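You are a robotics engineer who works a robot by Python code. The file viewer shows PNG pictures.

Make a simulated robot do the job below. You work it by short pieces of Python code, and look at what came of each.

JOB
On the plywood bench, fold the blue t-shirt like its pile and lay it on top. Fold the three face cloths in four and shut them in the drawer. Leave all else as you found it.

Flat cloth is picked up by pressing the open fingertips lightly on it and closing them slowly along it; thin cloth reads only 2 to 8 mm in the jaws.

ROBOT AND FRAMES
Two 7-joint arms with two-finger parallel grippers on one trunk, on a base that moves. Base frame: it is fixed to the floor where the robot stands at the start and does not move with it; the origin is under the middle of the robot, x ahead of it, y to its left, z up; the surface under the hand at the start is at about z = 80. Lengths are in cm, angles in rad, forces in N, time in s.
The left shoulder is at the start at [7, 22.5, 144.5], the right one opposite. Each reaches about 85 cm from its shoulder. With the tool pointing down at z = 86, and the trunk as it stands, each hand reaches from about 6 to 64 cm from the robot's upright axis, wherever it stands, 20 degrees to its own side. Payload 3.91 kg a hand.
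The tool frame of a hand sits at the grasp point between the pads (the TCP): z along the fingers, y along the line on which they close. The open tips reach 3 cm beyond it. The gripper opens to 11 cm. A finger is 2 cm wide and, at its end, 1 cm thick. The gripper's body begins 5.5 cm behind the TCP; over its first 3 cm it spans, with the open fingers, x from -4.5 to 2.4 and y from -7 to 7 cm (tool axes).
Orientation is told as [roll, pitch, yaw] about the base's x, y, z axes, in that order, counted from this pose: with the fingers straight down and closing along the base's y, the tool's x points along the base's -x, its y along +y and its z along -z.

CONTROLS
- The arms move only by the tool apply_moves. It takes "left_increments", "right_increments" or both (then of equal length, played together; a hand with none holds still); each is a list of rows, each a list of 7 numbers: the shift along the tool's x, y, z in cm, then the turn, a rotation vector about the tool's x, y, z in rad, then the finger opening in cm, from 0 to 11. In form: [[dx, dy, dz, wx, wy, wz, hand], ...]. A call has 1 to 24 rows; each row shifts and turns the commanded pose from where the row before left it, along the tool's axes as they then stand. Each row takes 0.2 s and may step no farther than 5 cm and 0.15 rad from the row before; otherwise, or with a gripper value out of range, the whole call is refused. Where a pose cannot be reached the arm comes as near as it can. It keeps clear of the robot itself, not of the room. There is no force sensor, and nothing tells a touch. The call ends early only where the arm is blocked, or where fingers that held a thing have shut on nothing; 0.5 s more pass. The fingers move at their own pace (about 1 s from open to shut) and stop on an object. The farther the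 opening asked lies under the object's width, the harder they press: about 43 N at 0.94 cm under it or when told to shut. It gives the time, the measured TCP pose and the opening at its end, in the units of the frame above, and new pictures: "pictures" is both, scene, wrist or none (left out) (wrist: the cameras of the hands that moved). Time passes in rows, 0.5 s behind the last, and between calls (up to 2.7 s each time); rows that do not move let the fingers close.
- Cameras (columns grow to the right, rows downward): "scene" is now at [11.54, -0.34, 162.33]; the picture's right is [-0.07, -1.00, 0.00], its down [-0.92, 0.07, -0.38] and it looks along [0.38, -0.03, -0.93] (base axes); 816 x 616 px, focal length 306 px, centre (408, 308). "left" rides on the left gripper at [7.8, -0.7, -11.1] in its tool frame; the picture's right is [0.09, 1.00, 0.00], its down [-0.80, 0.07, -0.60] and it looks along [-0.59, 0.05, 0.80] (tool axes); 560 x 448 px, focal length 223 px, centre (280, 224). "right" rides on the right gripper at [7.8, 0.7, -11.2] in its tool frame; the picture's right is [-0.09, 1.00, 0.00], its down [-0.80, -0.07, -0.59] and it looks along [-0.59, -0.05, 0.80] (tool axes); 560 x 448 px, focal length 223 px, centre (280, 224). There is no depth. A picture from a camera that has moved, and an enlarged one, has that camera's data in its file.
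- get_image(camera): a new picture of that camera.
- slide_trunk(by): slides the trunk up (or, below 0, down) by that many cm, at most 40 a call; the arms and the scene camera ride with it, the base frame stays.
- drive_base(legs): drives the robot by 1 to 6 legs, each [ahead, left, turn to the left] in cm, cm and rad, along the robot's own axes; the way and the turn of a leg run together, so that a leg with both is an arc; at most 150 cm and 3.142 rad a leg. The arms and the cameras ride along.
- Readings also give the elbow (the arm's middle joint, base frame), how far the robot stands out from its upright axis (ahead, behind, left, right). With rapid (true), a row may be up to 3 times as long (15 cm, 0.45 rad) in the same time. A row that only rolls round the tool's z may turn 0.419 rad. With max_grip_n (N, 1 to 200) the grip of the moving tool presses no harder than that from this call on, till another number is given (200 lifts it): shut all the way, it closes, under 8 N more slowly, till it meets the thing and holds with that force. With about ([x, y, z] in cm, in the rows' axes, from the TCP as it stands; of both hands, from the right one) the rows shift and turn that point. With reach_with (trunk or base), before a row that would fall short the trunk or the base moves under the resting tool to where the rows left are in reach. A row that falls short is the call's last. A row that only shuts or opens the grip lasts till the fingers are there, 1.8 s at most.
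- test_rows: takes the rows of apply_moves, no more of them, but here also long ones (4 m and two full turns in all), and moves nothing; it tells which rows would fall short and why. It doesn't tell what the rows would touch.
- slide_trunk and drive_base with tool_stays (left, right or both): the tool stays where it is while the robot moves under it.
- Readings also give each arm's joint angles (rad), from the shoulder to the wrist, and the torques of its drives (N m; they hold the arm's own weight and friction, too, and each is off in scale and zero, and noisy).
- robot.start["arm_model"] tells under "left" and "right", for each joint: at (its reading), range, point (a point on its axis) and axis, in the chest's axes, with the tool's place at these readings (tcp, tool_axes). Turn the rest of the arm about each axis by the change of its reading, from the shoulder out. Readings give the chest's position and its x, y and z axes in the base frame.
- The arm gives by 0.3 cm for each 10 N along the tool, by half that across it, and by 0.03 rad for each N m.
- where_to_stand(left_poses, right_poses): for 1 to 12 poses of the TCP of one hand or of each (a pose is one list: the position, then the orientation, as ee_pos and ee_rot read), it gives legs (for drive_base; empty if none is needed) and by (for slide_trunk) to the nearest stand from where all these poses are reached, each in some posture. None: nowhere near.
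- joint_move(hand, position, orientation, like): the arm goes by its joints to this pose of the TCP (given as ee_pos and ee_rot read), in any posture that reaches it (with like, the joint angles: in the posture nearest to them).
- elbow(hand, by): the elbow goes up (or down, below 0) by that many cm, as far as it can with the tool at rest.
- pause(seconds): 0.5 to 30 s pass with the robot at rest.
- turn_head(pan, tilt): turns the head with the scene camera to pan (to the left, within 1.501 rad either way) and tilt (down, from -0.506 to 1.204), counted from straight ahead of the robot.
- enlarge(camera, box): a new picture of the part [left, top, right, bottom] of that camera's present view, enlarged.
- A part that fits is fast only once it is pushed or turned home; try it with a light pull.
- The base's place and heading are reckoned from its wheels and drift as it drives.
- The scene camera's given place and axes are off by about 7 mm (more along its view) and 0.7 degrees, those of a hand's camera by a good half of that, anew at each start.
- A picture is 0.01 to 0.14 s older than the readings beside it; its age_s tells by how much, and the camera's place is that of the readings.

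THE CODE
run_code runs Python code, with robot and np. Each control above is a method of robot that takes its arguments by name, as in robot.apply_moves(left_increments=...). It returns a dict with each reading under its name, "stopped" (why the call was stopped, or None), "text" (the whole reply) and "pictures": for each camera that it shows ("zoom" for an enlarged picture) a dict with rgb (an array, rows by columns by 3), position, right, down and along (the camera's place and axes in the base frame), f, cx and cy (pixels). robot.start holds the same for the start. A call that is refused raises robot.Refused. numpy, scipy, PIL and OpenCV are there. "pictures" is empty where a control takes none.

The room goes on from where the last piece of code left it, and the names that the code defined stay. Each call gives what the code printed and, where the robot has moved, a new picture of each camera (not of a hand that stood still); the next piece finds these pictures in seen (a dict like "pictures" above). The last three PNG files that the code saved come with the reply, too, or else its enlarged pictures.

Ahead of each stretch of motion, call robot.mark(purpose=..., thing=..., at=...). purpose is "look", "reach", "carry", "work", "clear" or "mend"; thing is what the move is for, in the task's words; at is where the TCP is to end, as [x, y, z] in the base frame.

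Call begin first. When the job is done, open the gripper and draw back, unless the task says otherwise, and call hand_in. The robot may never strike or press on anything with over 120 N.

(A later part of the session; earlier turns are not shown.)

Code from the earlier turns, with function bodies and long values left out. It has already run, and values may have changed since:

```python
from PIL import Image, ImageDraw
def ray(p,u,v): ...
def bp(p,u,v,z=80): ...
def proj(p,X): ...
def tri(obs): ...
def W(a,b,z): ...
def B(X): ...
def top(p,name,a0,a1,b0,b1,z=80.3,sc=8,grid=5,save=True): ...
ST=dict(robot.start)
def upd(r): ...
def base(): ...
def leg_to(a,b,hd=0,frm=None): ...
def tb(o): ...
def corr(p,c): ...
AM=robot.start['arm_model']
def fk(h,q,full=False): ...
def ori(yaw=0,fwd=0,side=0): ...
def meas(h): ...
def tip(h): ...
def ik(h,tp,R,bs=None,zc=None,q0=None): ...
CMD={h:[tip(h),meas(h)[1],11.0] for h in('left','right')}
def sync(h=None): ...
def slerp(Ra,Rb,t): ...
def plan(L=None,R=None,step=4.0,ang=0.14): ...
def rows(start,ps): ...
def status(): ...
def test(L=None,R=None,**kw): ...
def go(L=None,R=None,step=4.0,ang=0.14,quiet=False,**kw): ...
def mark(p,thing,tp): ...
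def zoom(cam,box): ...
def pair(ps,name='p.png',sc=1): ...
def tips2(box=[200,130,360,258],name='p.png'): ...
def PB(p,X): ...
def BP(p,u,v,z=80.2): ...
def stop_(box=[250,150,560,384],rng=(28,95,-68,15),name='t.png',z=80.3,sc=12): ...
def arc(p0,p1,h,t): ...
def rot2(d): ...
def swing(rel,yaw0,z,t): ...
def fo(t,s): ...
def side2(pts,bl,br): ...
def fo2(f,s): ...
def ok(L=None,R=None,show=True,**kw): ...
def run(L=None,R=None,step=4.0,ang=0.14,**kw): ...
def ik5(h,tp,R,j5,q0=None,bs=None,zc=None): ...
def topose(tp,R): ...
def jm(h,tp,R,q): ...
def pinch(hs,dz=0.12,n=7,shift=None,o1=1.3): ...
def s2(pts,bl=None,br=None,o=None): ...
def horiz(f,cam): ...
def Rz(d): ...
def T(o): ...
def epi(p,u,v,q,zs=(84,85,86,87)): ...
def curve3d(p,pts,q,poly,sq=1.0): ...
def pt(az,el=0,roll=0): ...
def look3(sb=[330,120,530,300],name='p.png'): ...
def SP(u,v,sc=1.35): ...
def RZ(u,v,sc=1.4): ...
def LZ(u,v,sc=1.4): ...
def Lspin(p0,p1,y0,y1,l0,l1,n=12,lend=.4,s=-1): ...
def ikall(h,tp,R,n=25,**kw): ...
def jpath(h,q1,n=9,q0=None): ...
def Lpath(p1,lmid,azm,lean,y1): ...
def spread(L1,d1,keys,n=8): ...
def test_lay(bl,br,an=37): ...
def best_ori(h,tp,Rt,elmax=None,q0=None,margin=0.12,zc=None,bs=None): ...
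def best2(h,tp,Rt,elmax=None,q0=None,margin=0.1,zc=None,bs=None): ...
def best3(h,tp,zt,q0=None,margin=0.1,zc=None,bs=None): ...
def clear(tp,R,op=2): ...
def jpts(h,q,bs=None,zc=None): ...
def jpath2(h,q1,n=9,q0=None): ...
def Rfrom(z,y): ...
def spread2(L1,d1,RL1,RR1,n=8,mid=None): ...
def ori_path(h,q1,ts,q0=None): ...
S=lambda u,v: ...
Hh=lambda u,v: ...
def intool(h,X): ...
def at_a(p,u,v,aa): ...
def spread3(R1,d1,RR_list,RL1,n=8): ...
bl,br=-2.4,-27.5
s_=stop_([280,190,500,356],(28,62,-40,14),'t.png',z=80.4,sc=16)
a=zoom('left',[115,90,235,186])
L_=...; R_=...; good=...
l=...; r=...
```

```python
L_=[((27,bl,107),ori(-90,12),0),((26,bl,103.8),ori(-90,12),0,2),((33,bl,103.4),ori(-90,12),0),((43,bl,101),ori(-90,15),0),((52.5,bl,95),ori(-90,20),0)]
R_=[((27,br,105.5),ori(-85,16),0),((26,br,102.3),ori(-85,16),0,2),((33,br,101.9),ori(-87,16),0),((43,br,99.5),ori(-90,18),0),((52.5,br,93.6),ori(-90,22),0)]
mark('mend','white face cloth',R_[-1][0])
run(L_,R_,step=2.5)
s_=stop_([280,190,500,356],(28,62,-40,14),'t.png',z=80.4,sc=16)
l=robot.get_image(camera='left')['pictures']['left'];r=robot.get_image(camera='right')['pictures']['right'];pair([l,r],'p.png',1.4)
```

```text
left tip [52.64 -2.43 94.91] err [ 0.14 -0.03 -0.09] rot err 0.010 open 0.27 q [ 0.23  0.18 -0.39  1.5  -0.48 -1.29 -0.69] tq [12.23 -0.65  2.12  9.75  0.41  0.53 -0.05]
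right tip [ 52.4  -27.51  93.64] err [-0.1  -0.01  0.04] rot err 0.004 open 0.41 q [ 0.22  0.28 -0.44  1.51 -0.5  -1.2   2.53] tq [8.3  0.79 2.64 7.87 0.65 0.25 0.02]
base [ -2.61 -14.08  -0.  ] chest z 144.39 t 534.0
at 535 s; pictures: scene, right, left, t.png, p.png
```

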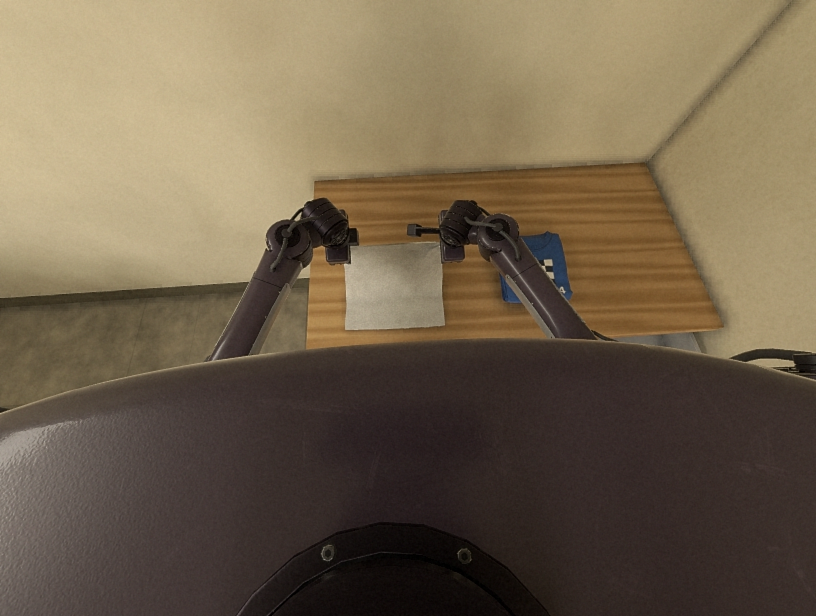

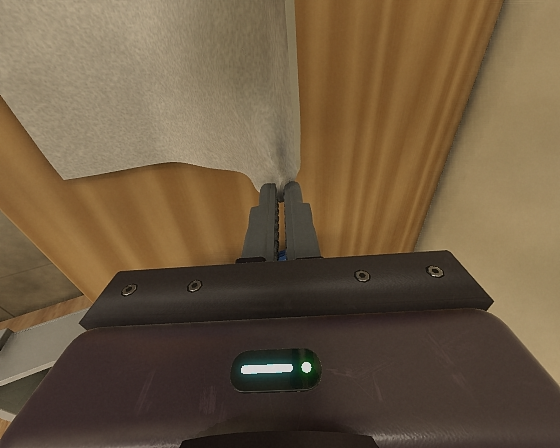

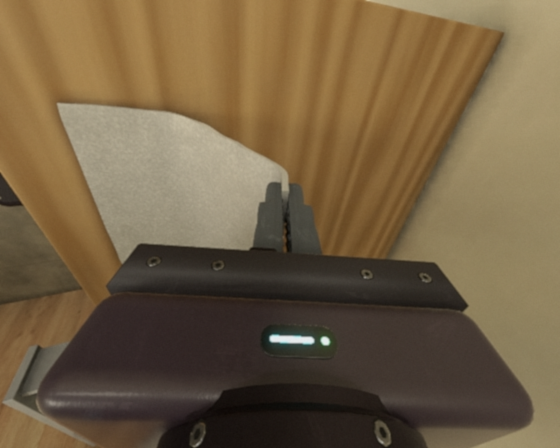

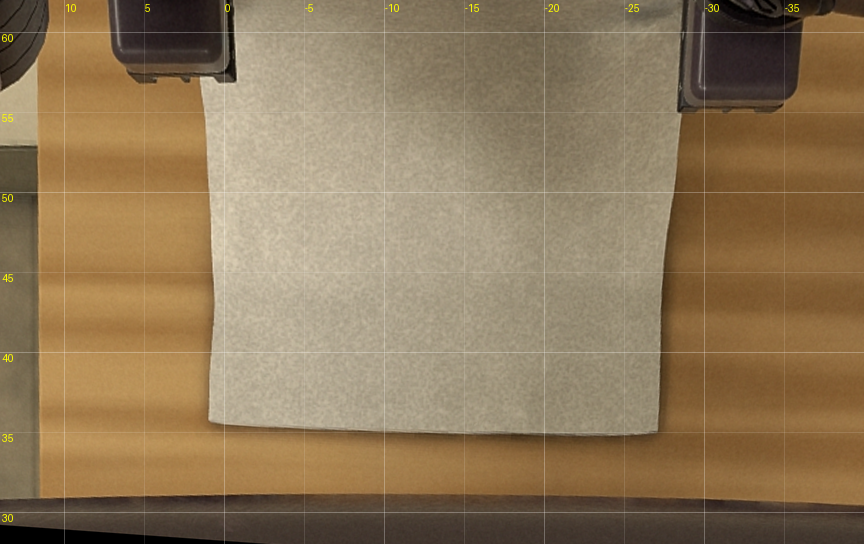

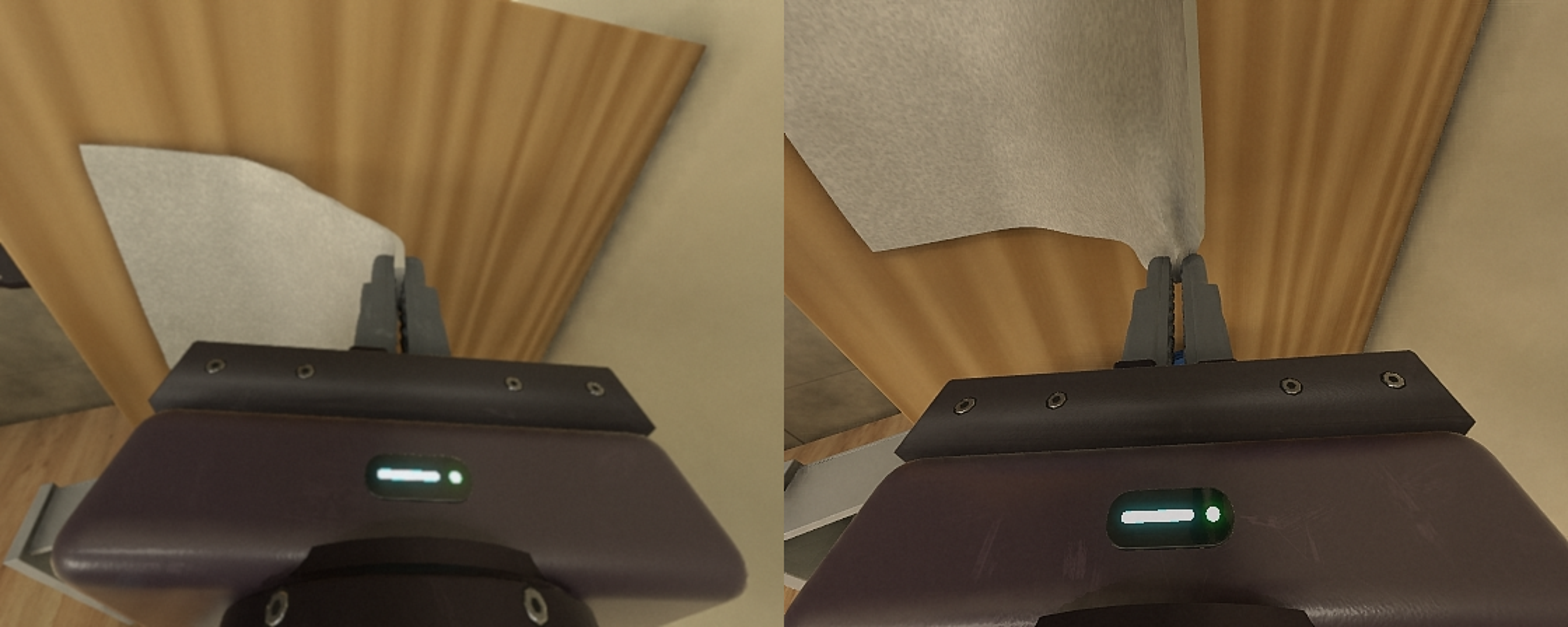

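```python
L_=[((49,-1.3,94),ori(-90,22),0),((45,-0.6,92),ori(-91,28),0),((41.3,-0.4,88.7),ori(-92,36),0),((38.9,-0.4,85),ori(-92,43),0),((38.1,-0.4,82.3),ori(-92,45),0)]
R_=[((48.7,-26.5,92.5),ori(-90,24),0),((44.8,-25.9,90.6),ori(-91,30),0),((41.4,-25.7,87.8),ori(-92,37),0),((39.2,-25.7,84.7),ori(-92,43),0),((38.5,-25.7,82.4),ori(-92,45),0)]
mark('work','white face cloth',R_[-1][0])
run(L_,R_,step=2.5)
s_=stop_([280,200,500,366],(26,60,-40,14),'t.png',z=80.8,sc=16)
l=robot.get_image(camera='left')['pictures']['left'];r=robot.get_image(camera='right')['pictures']['right'];pair([l,r],'p.png',1.4)
```

```text
left tip [38.27 -0.46 82.16] err [ 0.17 -0.06 -0.14] rot err 0.010 open 0.27 q [ 0.04  0.56 -1.23  1.47  0.66 -0.58 -0.78] tq [ 5.43  0.74  2.69  6.93  1.19  0.77 -0.1 ]
right tip [ 38.46 -25.75  82.47] err [-0.04 -0.05  0.07] rot err 0.006 open 0.41 q [ 0.09  0.52 -1.3   1.45  0.71 -0.64  2.43] tq [ 4.32  0.79  2.04  6.03  1.11  0.84 -0.01]
base [ -2.61 -14.08  -0.  ] chest z 144.43 t 538.0
at 538 s; pictures: scene, right, left, t.png, p.png
```

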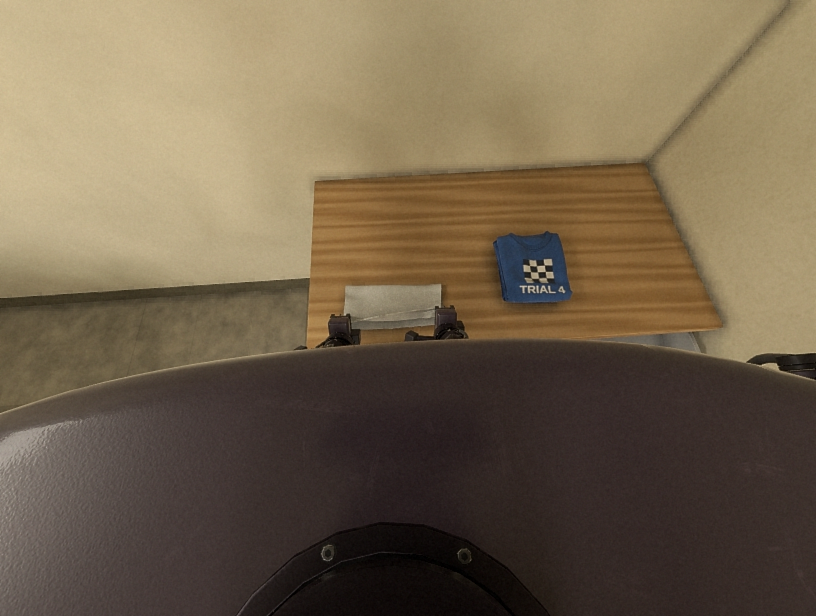

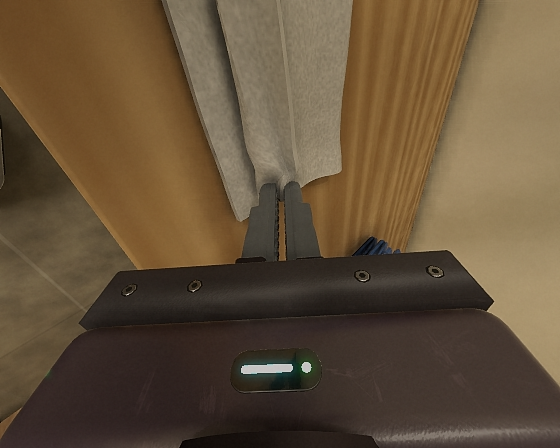

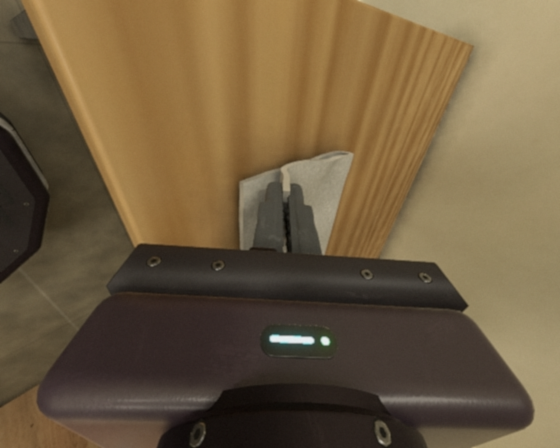

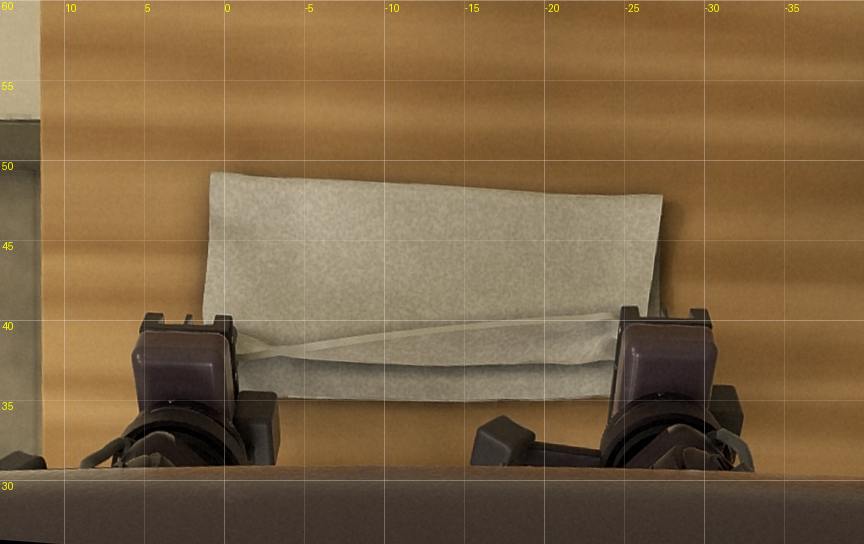

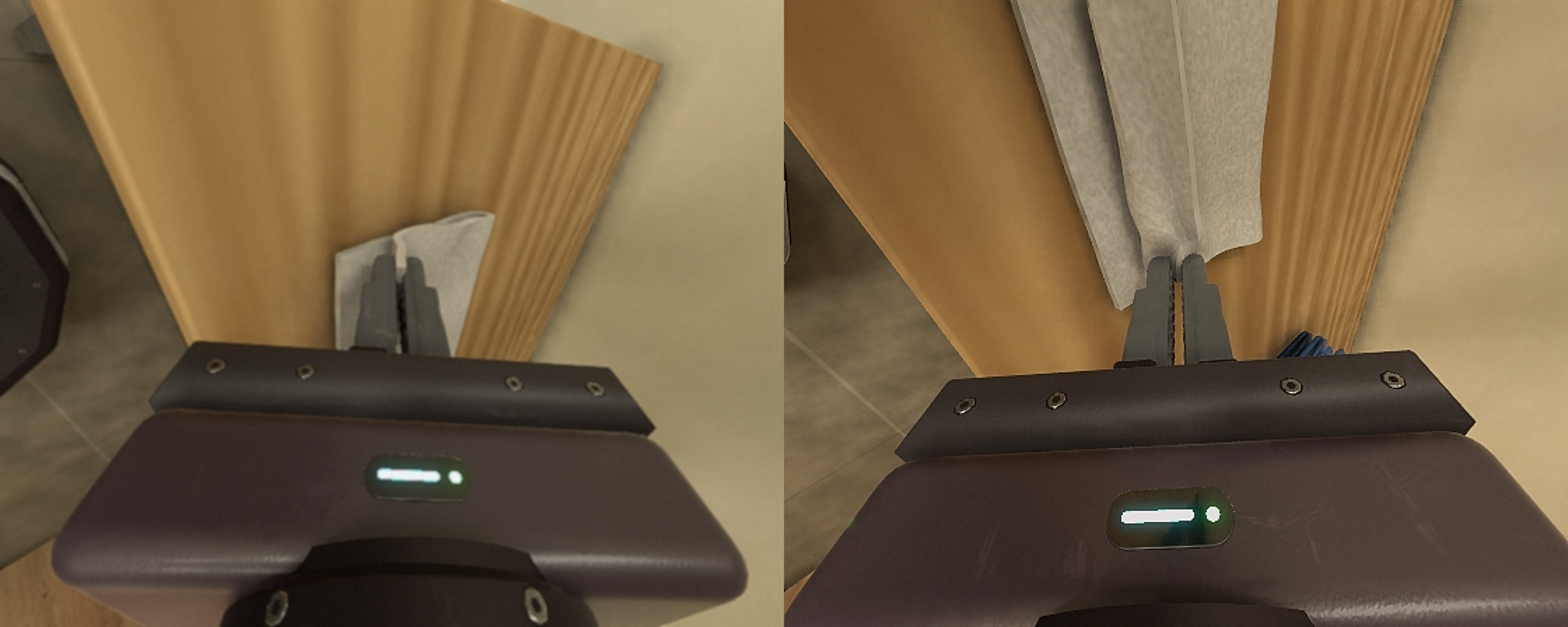

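```python
mark('clear','white face cloth',(39.5,-13,91))
pL=CMD['left'][0].copy()+[0.2,-0.5,0];pR=CMD['right'][0].copy()+[0.7,-0.5,0]
L1=[(pL,None,0,2),(None,None,1.0,1),(None,None,2.2,1),(pL+[-3,0,0.8],None,2.2,2),(pL+[-5,1,5.5],ori(-90,38),2.6),((36,12,99),ori(-75,30),2.6)]
R1=[(pR,None,0,2),(None,None,1.2,1),(None,None,2.4,1),(pR+[-3,0,0.8],None,2.4,2),(pR+[-5,0,5.5],ori(-80,38),2.8),((39.5,-13.3,91),ori(-3,8),4.8)]
run(L1,R1)
s_=stop_([280,200,500,366],(26,60,-40,14),'t.png',z=80.8,sc=16)
r=robot.get_image(camera='right')['pictures']['right'];top(r,'t2.png',28,56,-34,8,z=80.8,sc=18);
```

```text
left tip [36.11 12.1  98.9 ] err [ 0.11  0.1  -0.1 ] rot err 0.006 open 2.62 q [-0.22  1.23 -0.55  2.21 -0.36 -0.85  0.24] tq [ 5.81  4.83  5.78  5.93  0.86  0.36 -0.09]
right tip [ 39.51 -13.4   91.03] err [ 0.01 -0.1   0.03] rot err 0.008 open 4.83 q [ 0.29  0.09 -0.7   1.41 -1.04 -1.38  1.77] tq [ 8.1  -3.1   1.46  7.09  0.43  0.25 -0.04]
base [ -2.61 -14.08  -0.  ] chest z 144.43 t 552.1
at 552 s; pictures: scene, right, left, t.png, t2.png
```

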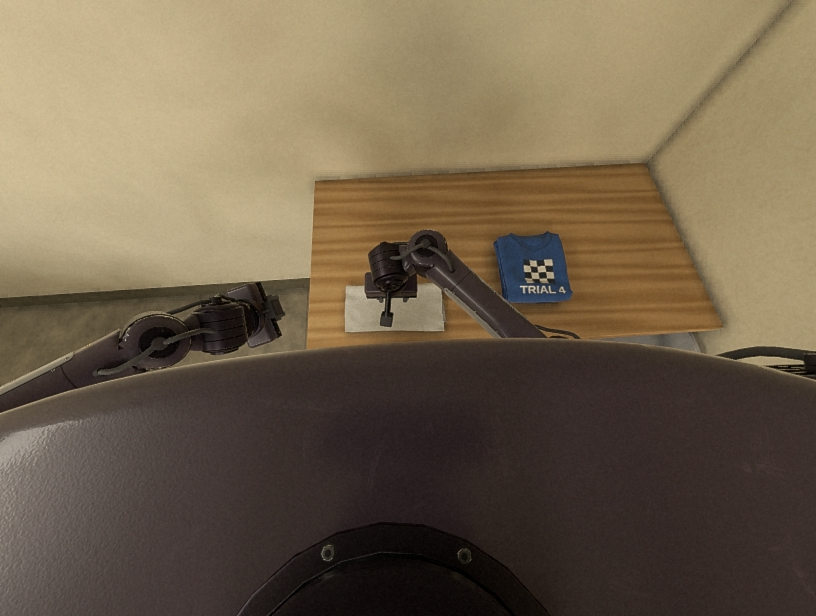

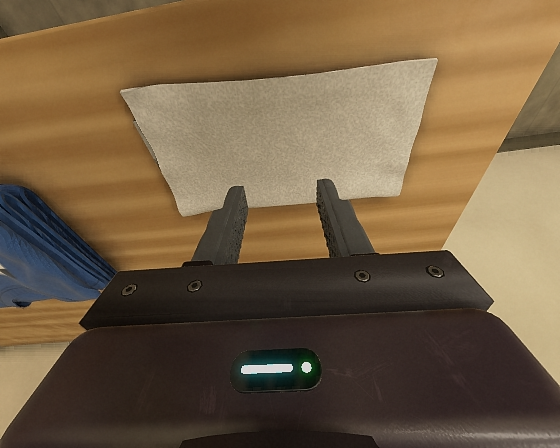

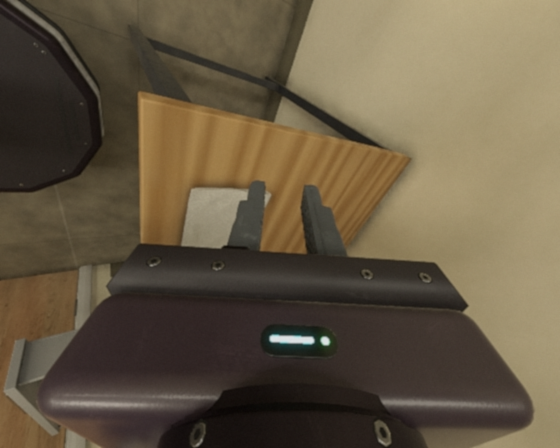

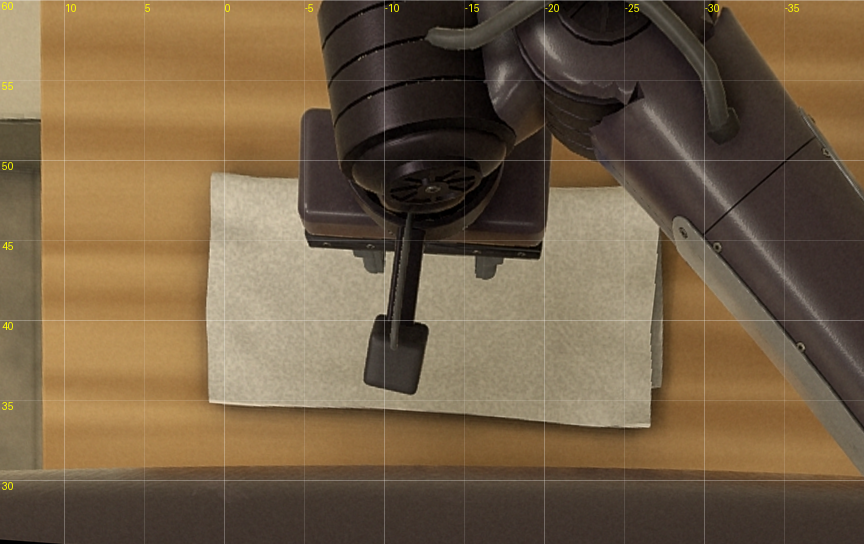

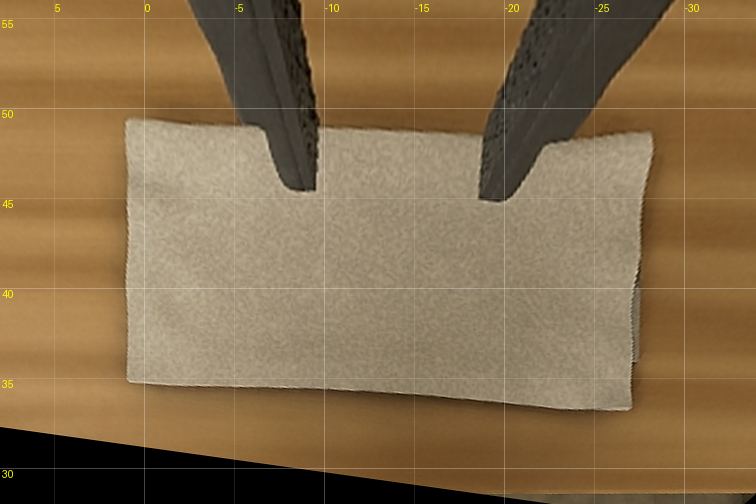

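```python
status()
print(seen.keys())
```

```text
left tip [36.11 12.1  98.9 ] err [ 0.11  0.1  -0.1 ] rot err 0.006 open 2.62 q [-0.22  1.23 -0.55  2.21 -0.36 -0.85  0.24] tq [ 5.81  4.83  5.78  5.93  0.86  0.36 -0.09]
right tip [ 39.51 -13.4   91.03] err [ 0.01 -0.1   0.03] rot err 0.008 open 4.83 q [ 0.29  0.09 -0.7   1.41 -1.04 -1.38  1.77] tq [ 8.1  -3.1   1.46  7.09  0.43  0.25 -0.04]
base [ -2.61 -14.08  -0.  ] chest z 144.43 t 552.1
dict_keys(['scene', 'right', 'left'])
at 552 s; pictures: none, as the robot has not moved
```

```python
p=stop_(rng=(28,75,-70,15),name='t.png',sc=10)
r=robot.get_image(camera='right')['pictures']['right']
Image.fromarray(r['rgb']).save('r.png')
s=robot.get_image(camera='scene')['pictures']['scene']
Image.fromarray(s['rgb']).save('s.png')
```

```text
at 552 s; pictures: t.png, r.png, s.png
```

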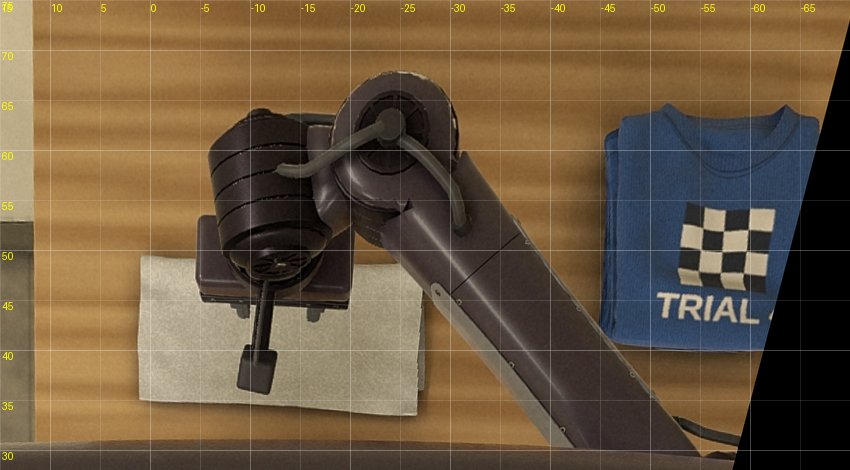

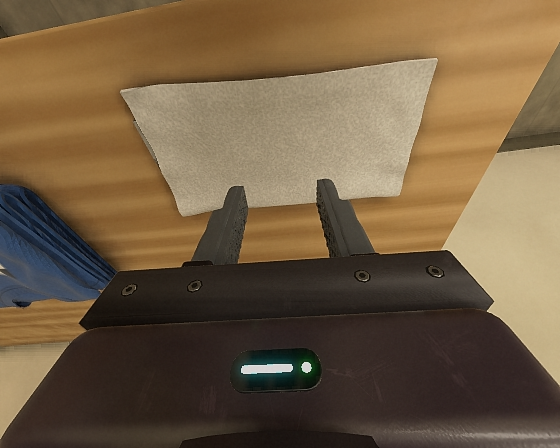

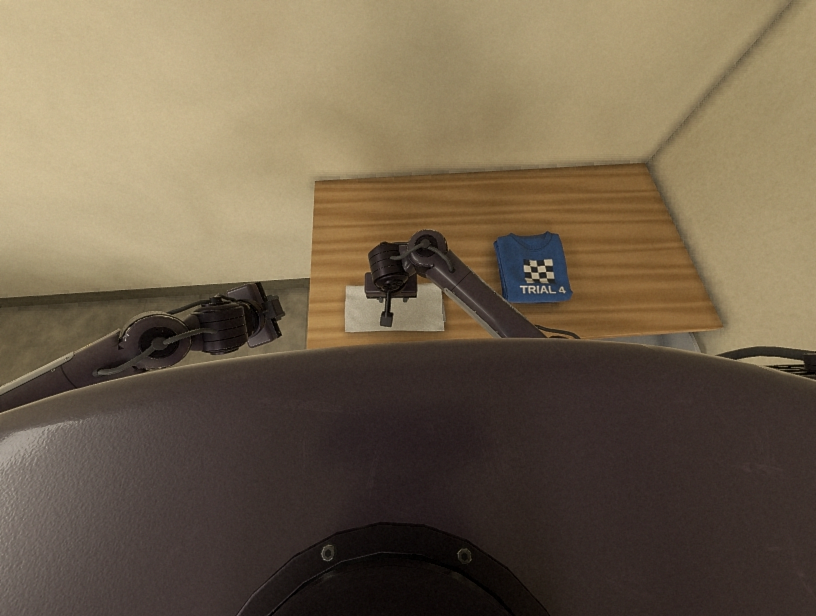

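```python
RP=ori(-2.5);P=np.array((41.6,-13.1,80.52))
mark('reach','white face cloth',P)
run(R=[(P+[0,0,2],RP,5.2),(P,RP,5.2,2)])
pinch(['right'],dz=0.10,n=7,o1=1.7)
```

```text
left tip [36.1  12.14 98.88] err [ 0.1   0.14 -0.12] rot err 0.006 open 2.62 q [-0.22  1.23 -0.55  2.21 -0.36 -0.85  0.24] tq [ 6.03  4.96  5.3   5.95  0.9   0.35 -0.18]
right tip [ 41.66 -13.08  80.7 ] err [0.06 0.02 0.18] rot err 0.005 open 5.2 q [ 0.49 -0.01 -0.85  0.83 -0.75 -1.05  1.52] tq [ 8.92 -3.34  1.6   5.38  0.39  0.54 -0.12]
base [ -2.61 -14.08  -0.  ] chest z 144.45 t 553.4
left tip [36.14 12.16 98.86] err [ 0.14  0.16 -0.14] rot err 0.006 open 2.62 q [-0.22  1.23 -0.55  2.2  -0.36 -0.85  0.24] tq [ 5.03  5.4   5.62  6.55  1.09  0.23 -0.12]
right tip [ 41.73 -12.99  80.76] err [0.13 0.11 0.14] rot err 0.006 open 0.85 q [ 0.51 -0.01 -0.87  0.82 -0.78 -1.03  1.55] tq [ 8.16 -2.48  1.39  5.09  0.31  0.14  0.07]
base [ -2.61 -14.08  -0.  ] chest z 144.48 t 566.9
at 567 s; pictures: scene, right
```

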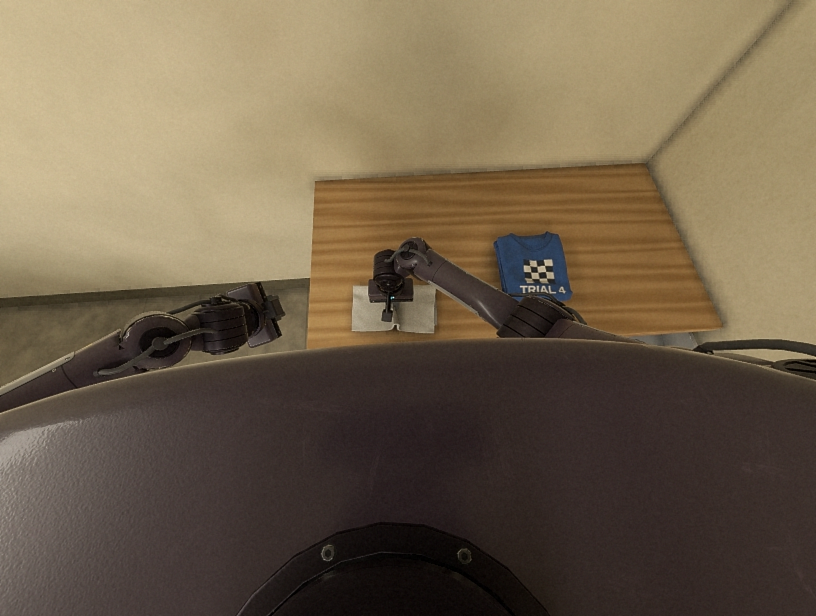

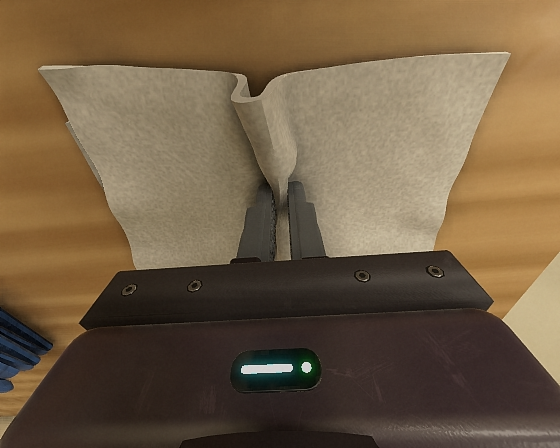

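```python
P=CMD['right'][0].copy()
wp=[(P+[0,0,8],None,0,3),(P+[-.5,-.3,14.5],ori(0,7),0,2),((38,-20,96.5),ori(0,14,5),0),((28,-33,96),ori(0,14,12),0)]
print(B(ST['right_elbow']))
mark('work','white face cloth',wp[-1][0])
run(R=wp)
print(B(ST['right_elbow']))
```

```text
[ 20.03 -34.64 118.9 ]
left tip [36.11 12.13 98.85] err [ 0.11  0.13 -0.15] rot err 0.006 open 2.62 q [-0.22  1.23 -0.55  2.2  -0.36 -0.85  0.24] tq [ 5.75  5.12  5.93  5.76  0.86  0.21 -0.09]
right tip [ 27.85 -33.09  96.03] err [-0.15 -0.09  0.03] rot err 0.004 open 0.78 q [-0.52  0.56 -0.02  2.18 -1.09 -0.92  1.48] tq [ 2.2   3.14  2.02  6.73  0.59  0.74 -0.08]
base [ -2.61 -14.08  -0.  ] chest z 144.44 t 570.4
[ -6.44 -52.53 121.4 ]
at 570 s; pictures: scene, right
```

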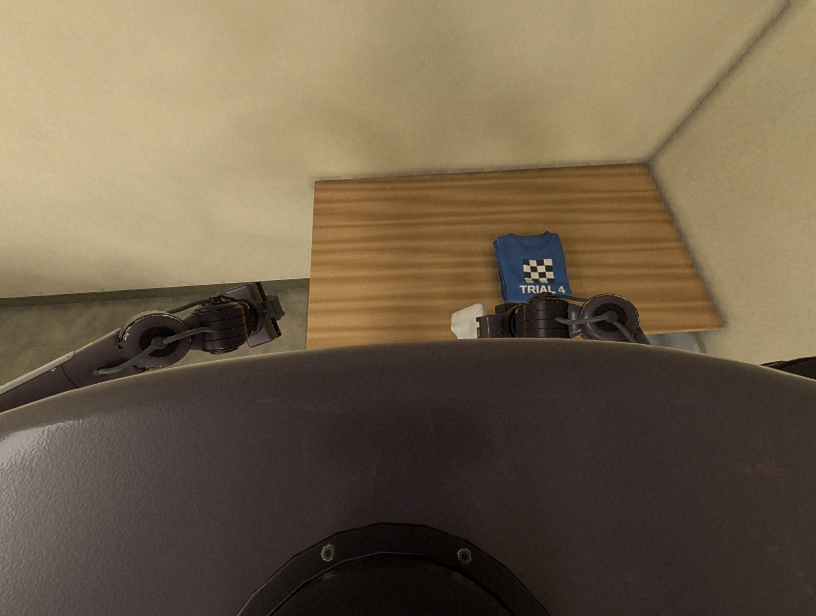

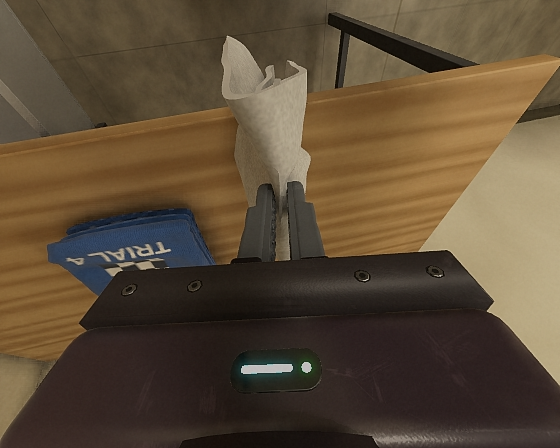

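```python
rg=np.array(AM['right']['range'])
def simpath(path,bs,zc=144.4,q=None,show=True,n=4):
    q=np.array(ST['right_joint angles']) if q is None else q
    worst=9;eb=0;err=0
    for i,(p,R) in enumerate(path):
        if i:
            p0,R0=path[i-1]
            for s in np.linspace(0,1,n+1)[1:-1]:
                q,e=ik('right',np.array(p0)*(1-s)+np.array(p)*s,slerp(R0,R,s),bs,zc,q)
        q,e=ik('right',p,R,bs,zc,q)
        J=jpts('right',q,bs,zc);mg=np.minimum(q-rg[:,0],rg[:,1]-q)
        if show: print(np.round(p,1),'e %.2f'%e,'q',q.round(2),'margin %.2f j%d'%(mg.min(),mg.argmin()),'elb',J[3].round(0),'wr',J[5].round(0),clear(p,R))
    return q
for bs in [(-15,-40,0),(-14,-44,0),(-8,-42,0)]:
    print(bs)
    p0=tip('right')+[bs[0]-base()[0],bs[1]-base()[1],0]
    path=[(p0,CMD['right'][1]),((14.3,-78,95),ori(0,8,-8)),((14.3,-92,90),ori(0,0,-28)),((14.3,-93.3,81.7),ori(0,0,-35)),((14.3,-86.3,76),ori(0,0,-40)),((14.3,-79.7,70.3),ori(0,0,-44)),((14.3,-73,76),ori(0,0,-44)),((14.3,-66,86),ori(0,0,-35))]
    simpath(path,bs)
```

```text
(-15, -40, 0)
[ 15.5 -59.   96. ] e 0.00 q [-0.51  0.56 -0.02  2.18 -1.09 -0.92  1.49] margin 0.34 j3 elb [-19. -78. 121.] wr [ 10. -64. 117.] (np.float64(102.08), np.float64(95.38))
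[ 14.3 -78.   95. ] e 0.00 q [-0.59  0.78  0.23  2.04 -1.22 -0.94  1.49] margin 0.24 j4 elb [-18. -84. 126.] wr [ 11. -75. 117.] (np.float64(102.03), np.float64(94.58))
[ 14.3 -92.   90. ] e 0.00 q [-0.45  0.94 -0.02  1.68 -0.89 -1.09  1.23] margin 0.58 j4 elb [-14. -87. 128.] wr [ 14. -82. 109.] (np.float64(94.22), np.float64(89.06))
[ 14.3 -93.3  81.7] e 0.00 q [-0.19  0.92 -0.52  1.39 -0.37 -1.07  1.01] margin 0.94 j5 elb [-10. -86. 125.] wr [ 14. -81. 100.] (np.float64(84.65), np.float64(80.55))
[ 14.3 -86.3  76. ] e 0.00 q [ 0.02  0.73 -0.9   1.19 -0.09 -1.18  0.96] margin 0.83 j5 elb [ -6. -81. 121.] wr [ 14. -72.  93.] (np.float64(78.01), np.float64(74.71))
[ 14.3 -79.7  70.3] e 0.00 q [ 0.18  0.43 -1.14  0.79  0.06 -1.17  0.99] margin 0.76 j3 elb [ -2. -73. 117.] wr [ 14. -64.  86.] (np.float64(71.55), np.float64(68.91))
[ 14.3 -73.   76. ] e 0.00 q [ 0.14  0.51 -1.16  1.17  0.08 -1.45  0.99] margin 0.55 j5 elb [ -3. -76. 118.] wr [ 14. -58.  92.] (np.float64(77.25), np.float64(74.61))
[ 14.3 -66.   86. ] e 0.00 q [ 0.    0.62 -0.97  1.69  0.06 -1.69  0.9 ] margin 0.32 j5 elb [ -7. -79. 119.] wr [ 14. -53. 104.] (np.float64(88.95), np.float64(84.85))
(-14, -44, 0)
[ 16.5 -63.   96. ] e 0.00 q [-0.51  0.56 -0.02  2.18 -1.09 -0.92  1.49] margin 0.34 j3 elb [-18. -82. 121.] wr [ 11. -68. 117.] (np.float64(102.08), np.float64(95.38))
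[ 14.3 -78.   95. ] e 0.00 q [-0.56  0.73  0.14  2.11 -1.25 -1.04  1.57] margin 0.22 j4 elb [-17. -87. 125.] wr [ 11. -75. 117.] (np.float64(102.03), np.float64(94.58))
[ 14.3 -92.   90. ] e 0.00 q [-0.44  0.92 -0.08  1.76 -0.94 -1.17  1.34] margin 0.53 j4 elb [-13. -90. 127.] wr [ 14. -82. 109.] (np.float64(94.22), np.float64(89.06))
[ 14.3 -93.3  81.7] e 0.00 q [-0.17  0.92 -0.61  1.47 -0.4  -1.14  1.13] margin 0.86 j5 elb [ -9. -90. 125.] wr [ 14. -81. 100.] (np.float64(84.65), np.float64(80.55))
[ 14.3 -86.3  76. ] e 0.00 q [ 0.06  0.71 -1.    1.24 -0.14 -1.25  1.1 ] margin 0.76 j5 elb [ -5. -85. 121.] wr [ 14. -72.  93.] (np.float64(78.01), np.float64(74.71))
[ 14.3 -79.7  70.3] e 0.00 q [ 0.2   0.39 -1.22  0.83 -0.02 -1.24  1.12] margin 0.77 j5 elb [ -1. -76. 117.] wr [ 14. -64.  86.] (np.float64(71.55), np.float64(68.91))
[ 14.3 -73.   76. ] e 0.00 q [ 0.17  0.45 -1.21  1.16 -0.02 -1.51  1.13] margin 0.50 j5 elb [ -2. -78. 117.] wr [ 14. -58.  92.] (np.float64(77.25), np.float64(74.61))
[ 14.3 -66.   86. ] e 0.00 q [ 0.04  0.54 -1.02  1.67 -0.04 -1.74  1.04] margin 0.26 j5 elb [ -5. -81. 118.] wr [ 14. -53. 104.] (np.float64(88.95), np.float64(84.85))
(-8, -42, 0)
[ 22.5 -61.   96. ] e 0.00 q [-0.51  0.56 -0.02  2.18 -1.09 -0.92  1.49] margin 0.34 j3 elb [-12. -80. 121.] wr [ 17. -66. 117.] (np.float64(102.08), np.float64(95.38))
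[ 14.3 -78.   95. ] e 0.00 q [-0.95  0.73  0.32  2.22 -0.93 -0.95  1.31] margin 0.20 j0 elb [-18. -85. 130.] wr [ 11. -75. 117.] (np.float64(102.03), np.float64(94.58))
[ 14.3 -92.   90. ] e 0.00 q [-0.8   0.93  0.11  1.87 -0.67 -1.1   1.15] margin 0.35 j0 elb [-12. -89. 131.] wr [ 14. -82. 109.] (np.float64(94.22), np.float64(89.06))
[ 14.3 -93.3  81.7] e 0.00 q [-0.46  0.95 -0.46  1.56 -0.18 -1.09  0.96] margin 0.70 j0 elb [ -7. -89. 127.] wr [ 14. -81. 100.] (np.float64(84.65), np.float64(80.55))
[ 14.3 -86.3  76. ] e 0.00 q [-0.15  0.77 -0.93  1.34  0.13 -1.21  0.9 ] margin 0.79 j5 elb [ -3. -84. 122.] wr [ 14. -72.  93.] (np.float64(78.01), np.float64(74.71))
[ 14.3 -79.7  70.3] e 0.00 q [ 0.03  0.48 -1.18  0.96  0.25 -1.23  0.94] margin 0.78 j5 elb [  1. -77. 117.] wr [ 14. -64.  86.] (np.float64(71.55), np.float64(68.91))
[ 14.3 -73.   76. ] e 0.00 q [ 0.06  0.54 -1.29  1.28  0.32 -1.5   0.94] margin 0.50 j5 elb [  1. -78. 118.] wr [ 14. -58.  92.] (np.float64(77.25), np.float64(74.61))
[ 14.3 -66.   86. ] e 0.00 q [ 0.03  0.69 -1.26  1.78  0.34 -1.73  0.9 ] margin 0.28 j5 elb [  1. -82. 120.] wr [ 14. -53. 104.] (np.float64(88.95), np.float64(84.85))
at 570 s; pictures: none, as the robot has not moved
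```

```python
mark('carry','white face cloth',(16.3,-61,96))
upd(robot.drive_base(legs=[leg_to(-14.2,-42)]));sync();status();print(B(ST['right_elbow']),ST['stopped'])
r=robot.get_image(camera='right')['pictures']['right']
Image.fromarray(r['rgb']).resize((1120,896)).save('r.png')
top(r,'t.png',-5,35,-104,-52,z=67.2,sc=14);
```

```text
left tip [ 24.45 -15.45  98.89] err [0. 0. 0.] rot err 0.000 open 2.62 q [-0.22  1.23 -0.55  2.2  -0.36 -0.85  0.24] tq [ 6.    5.03  6.09  5.67  0.91  0.16 -0.11]
right tip [ 16.27 -60.68  96.02] err [0. 0. 0.] rot err 0.000 open 0.78 q [-0.52  0.56 -0.02  2.18 -1.09 -0.92  1.48] tq [2.08 2.84 1.92 6.85 0.48 0.7  0.02]
base [-14.13 -41.61   0.01] chest z 144.44 t 573.2
[-17.9  -80.04 121.4 ] None
at 573 s; pictures: scene, right, left, r.png, t.png
```

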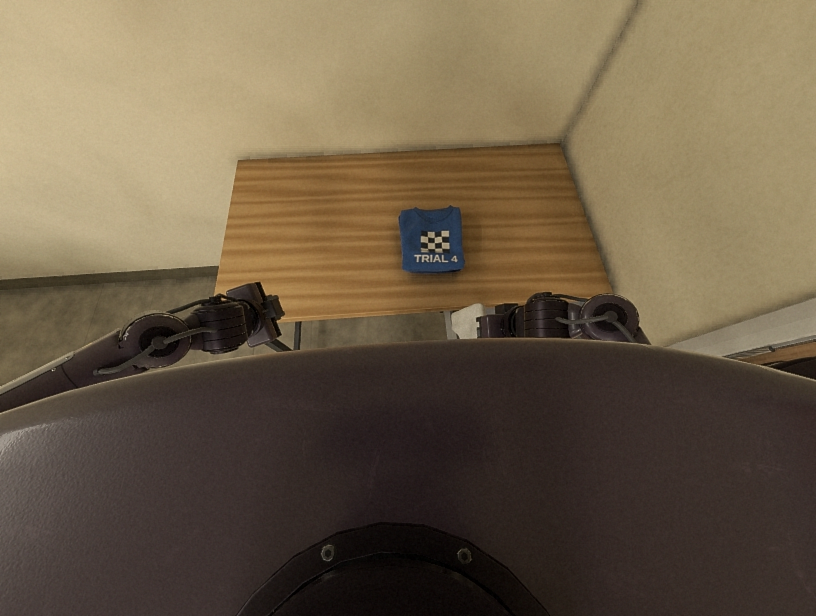

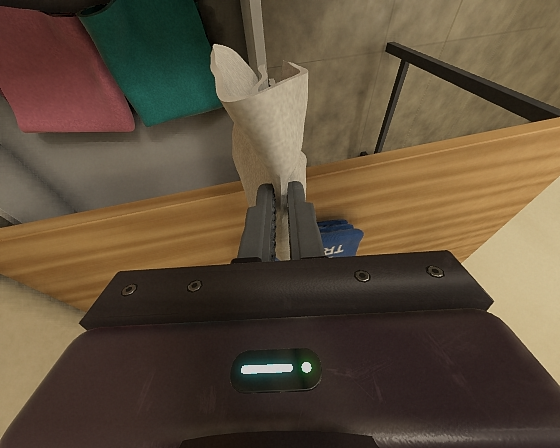

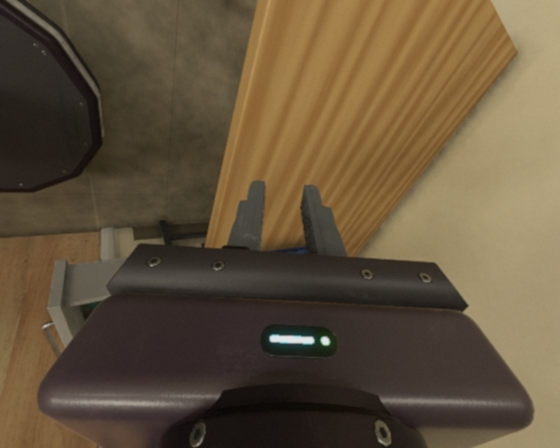

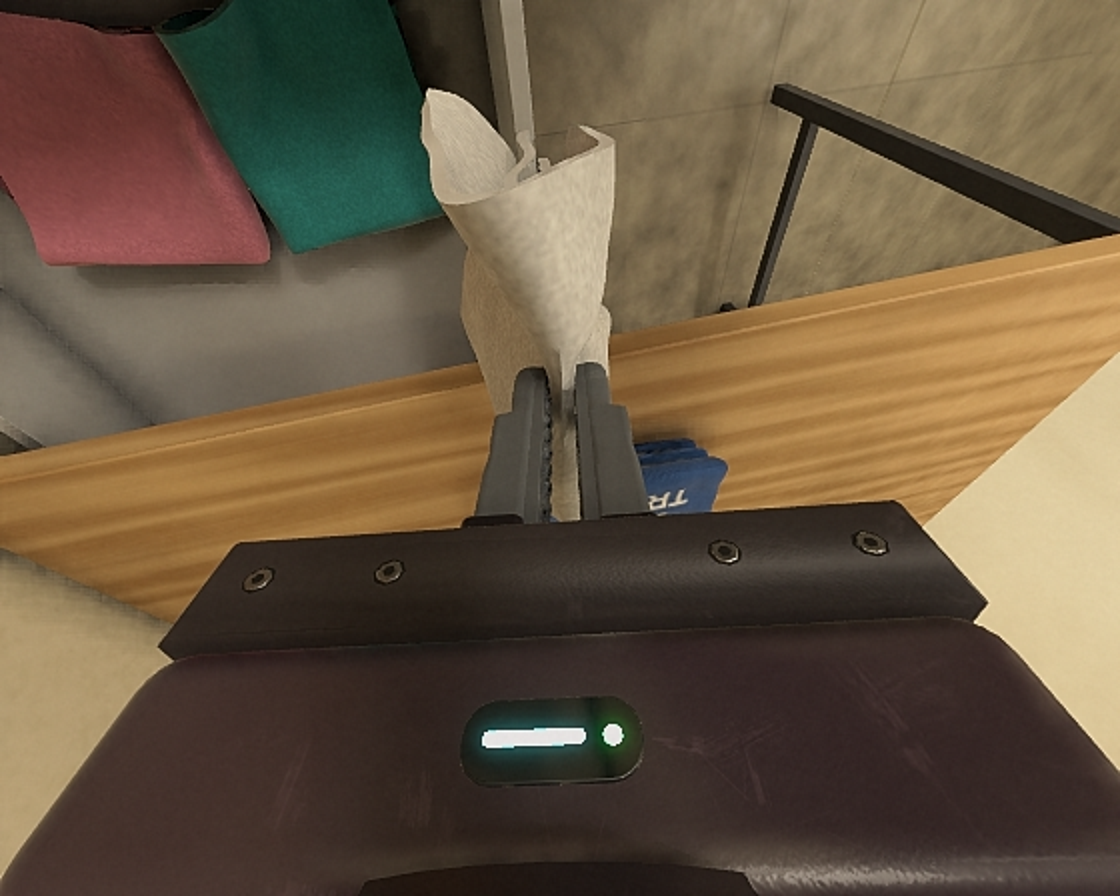

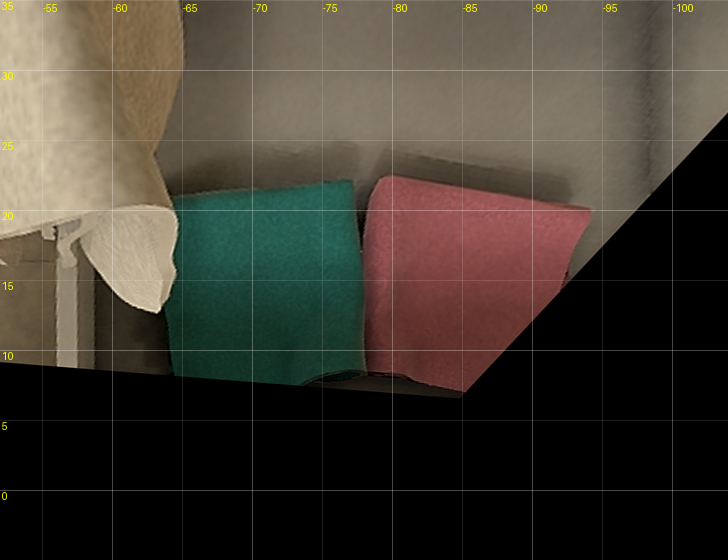

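```python
A=14.8
wp=[((A,-76,95),ori(0,8,-6),0),((A,-89,91),ori(0,2,-24),0),((A,-92.6,86.5),ori(0,0,-32),0,2),((A,-93.2,83),ori(0,0,-35),0,2)]
mark('carry','white face cloth',wp[-1][0])
run(R=wp);print(B(ST['right_elbow']))
r=robot.get_image(camera='right')['pictures']['right']
Image.fromarray(r['rgb']).resize((1120,896)).save('r.png')
top(r,'t.png',-5,35,-104,-52,z=67.2,sc=14);
```

```text
left tip [ 24.53 -15.41  98.87] err [ 0.08  0.04 -0.02] rot err 0.002 open 2.62 q [-0.22  1.23 -0.55  2.2  -0.36 -0.85  0.24] tq [ 5.    5.25  5.49  6.2   1.01  0.2  -0.11]
right tip [ 14.87 -93.18  82.98] err [ 0.07  0.02 -0.02] rot err 0.010 open 0.71 q [-0.24  0.93 -0.47  1.48 -0.42 -1.11  1.06] tq [ 2.97  8.35  4.34  3.86  0.54 -0.89 -0.04]
base [-14.13 -41.61   0.01] chest z 144.44 t 576.5
[ -9.85 -87.65 126.  ]
at 577 s; pictures: scene, right, r.png, t.png
```

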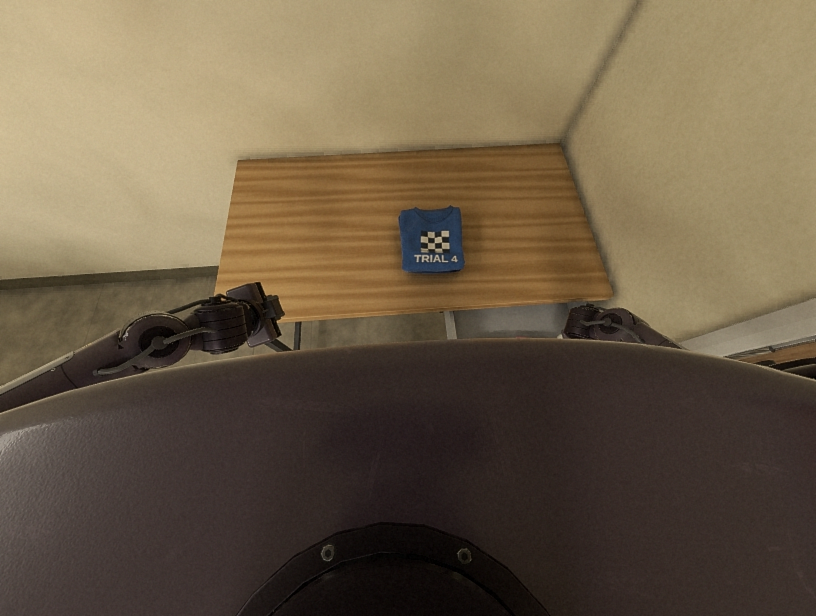

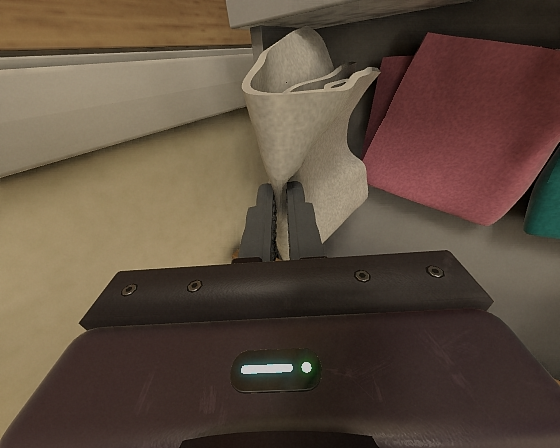

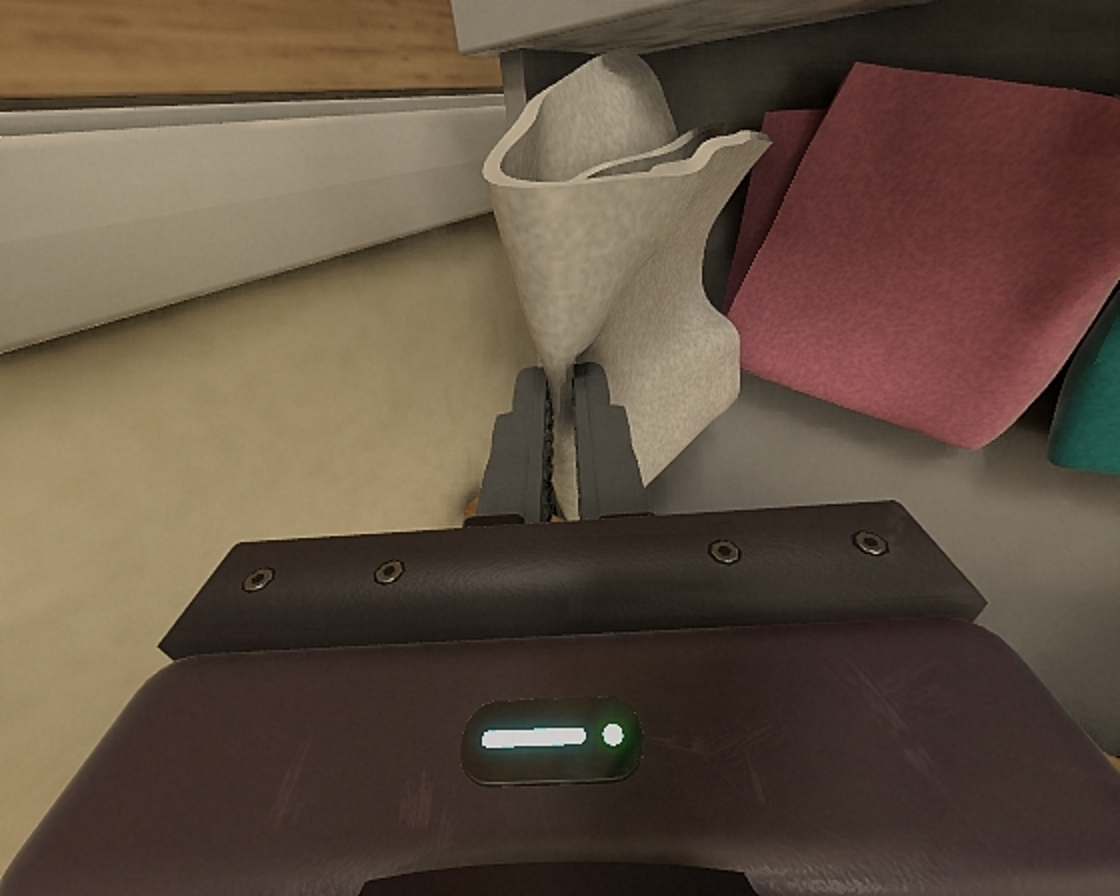

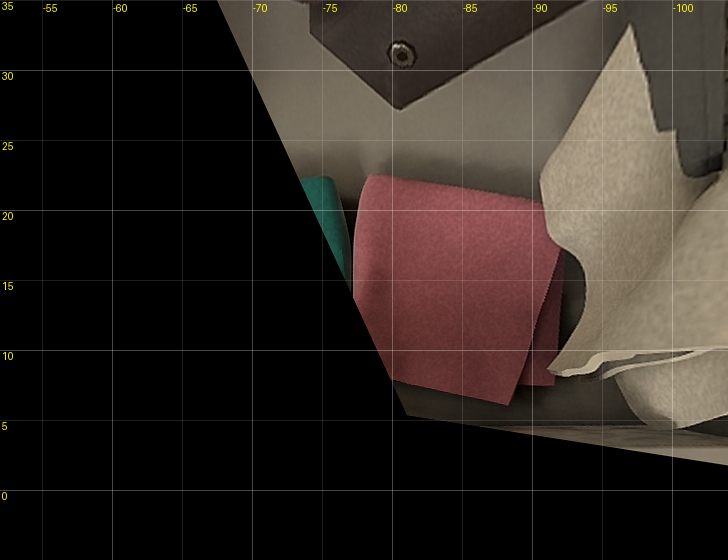

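```python
A=15.0
wp=[((A,-90.7,81),ori(0,0,-35),0,2),((A,-87.4,78.3),ori(0,0,-37),0,3),((A,-85.6,76.8),ori(0,0,-39),0,2)]
mark('carry','white face cloth',(A,-77.3,70.2))
run(R=wp)
r=robot.get_image(camera='right')['pictures']['right']
Image.fromarray(r['rgb']).resize((1120,896)).save('r.png')
top(r,'t.png',-5,35,-104,-52,z=68,sc=14);
```

```text
left tip [ 24.54 -15.36  98.85] err [ 0.09  0.09 -0.04] rot err 0.002 open 2.62 q [-0.22  1.23 -0.55  2.2  -0.36 -0.85  0.24] tq [ 5.51  4.88  5.65  6.15  0.95  0.22 -0.07]
right tip [ 15.04 -85.47  76.82] err [0.04 0.13 0.02] rot err 0.003 open 0.71 q [ 0.01  0.74 -0.9   1.27 -0.1  -1.23  0.99] tq [ 3.75  6.14  3.15  3.93  0.63 -1.   -0.06]
base [-14.12 -41.61   0.01] chest z 144.44 t 579.3
at 579 s; pictures: scene, right, r.png, t.png
```

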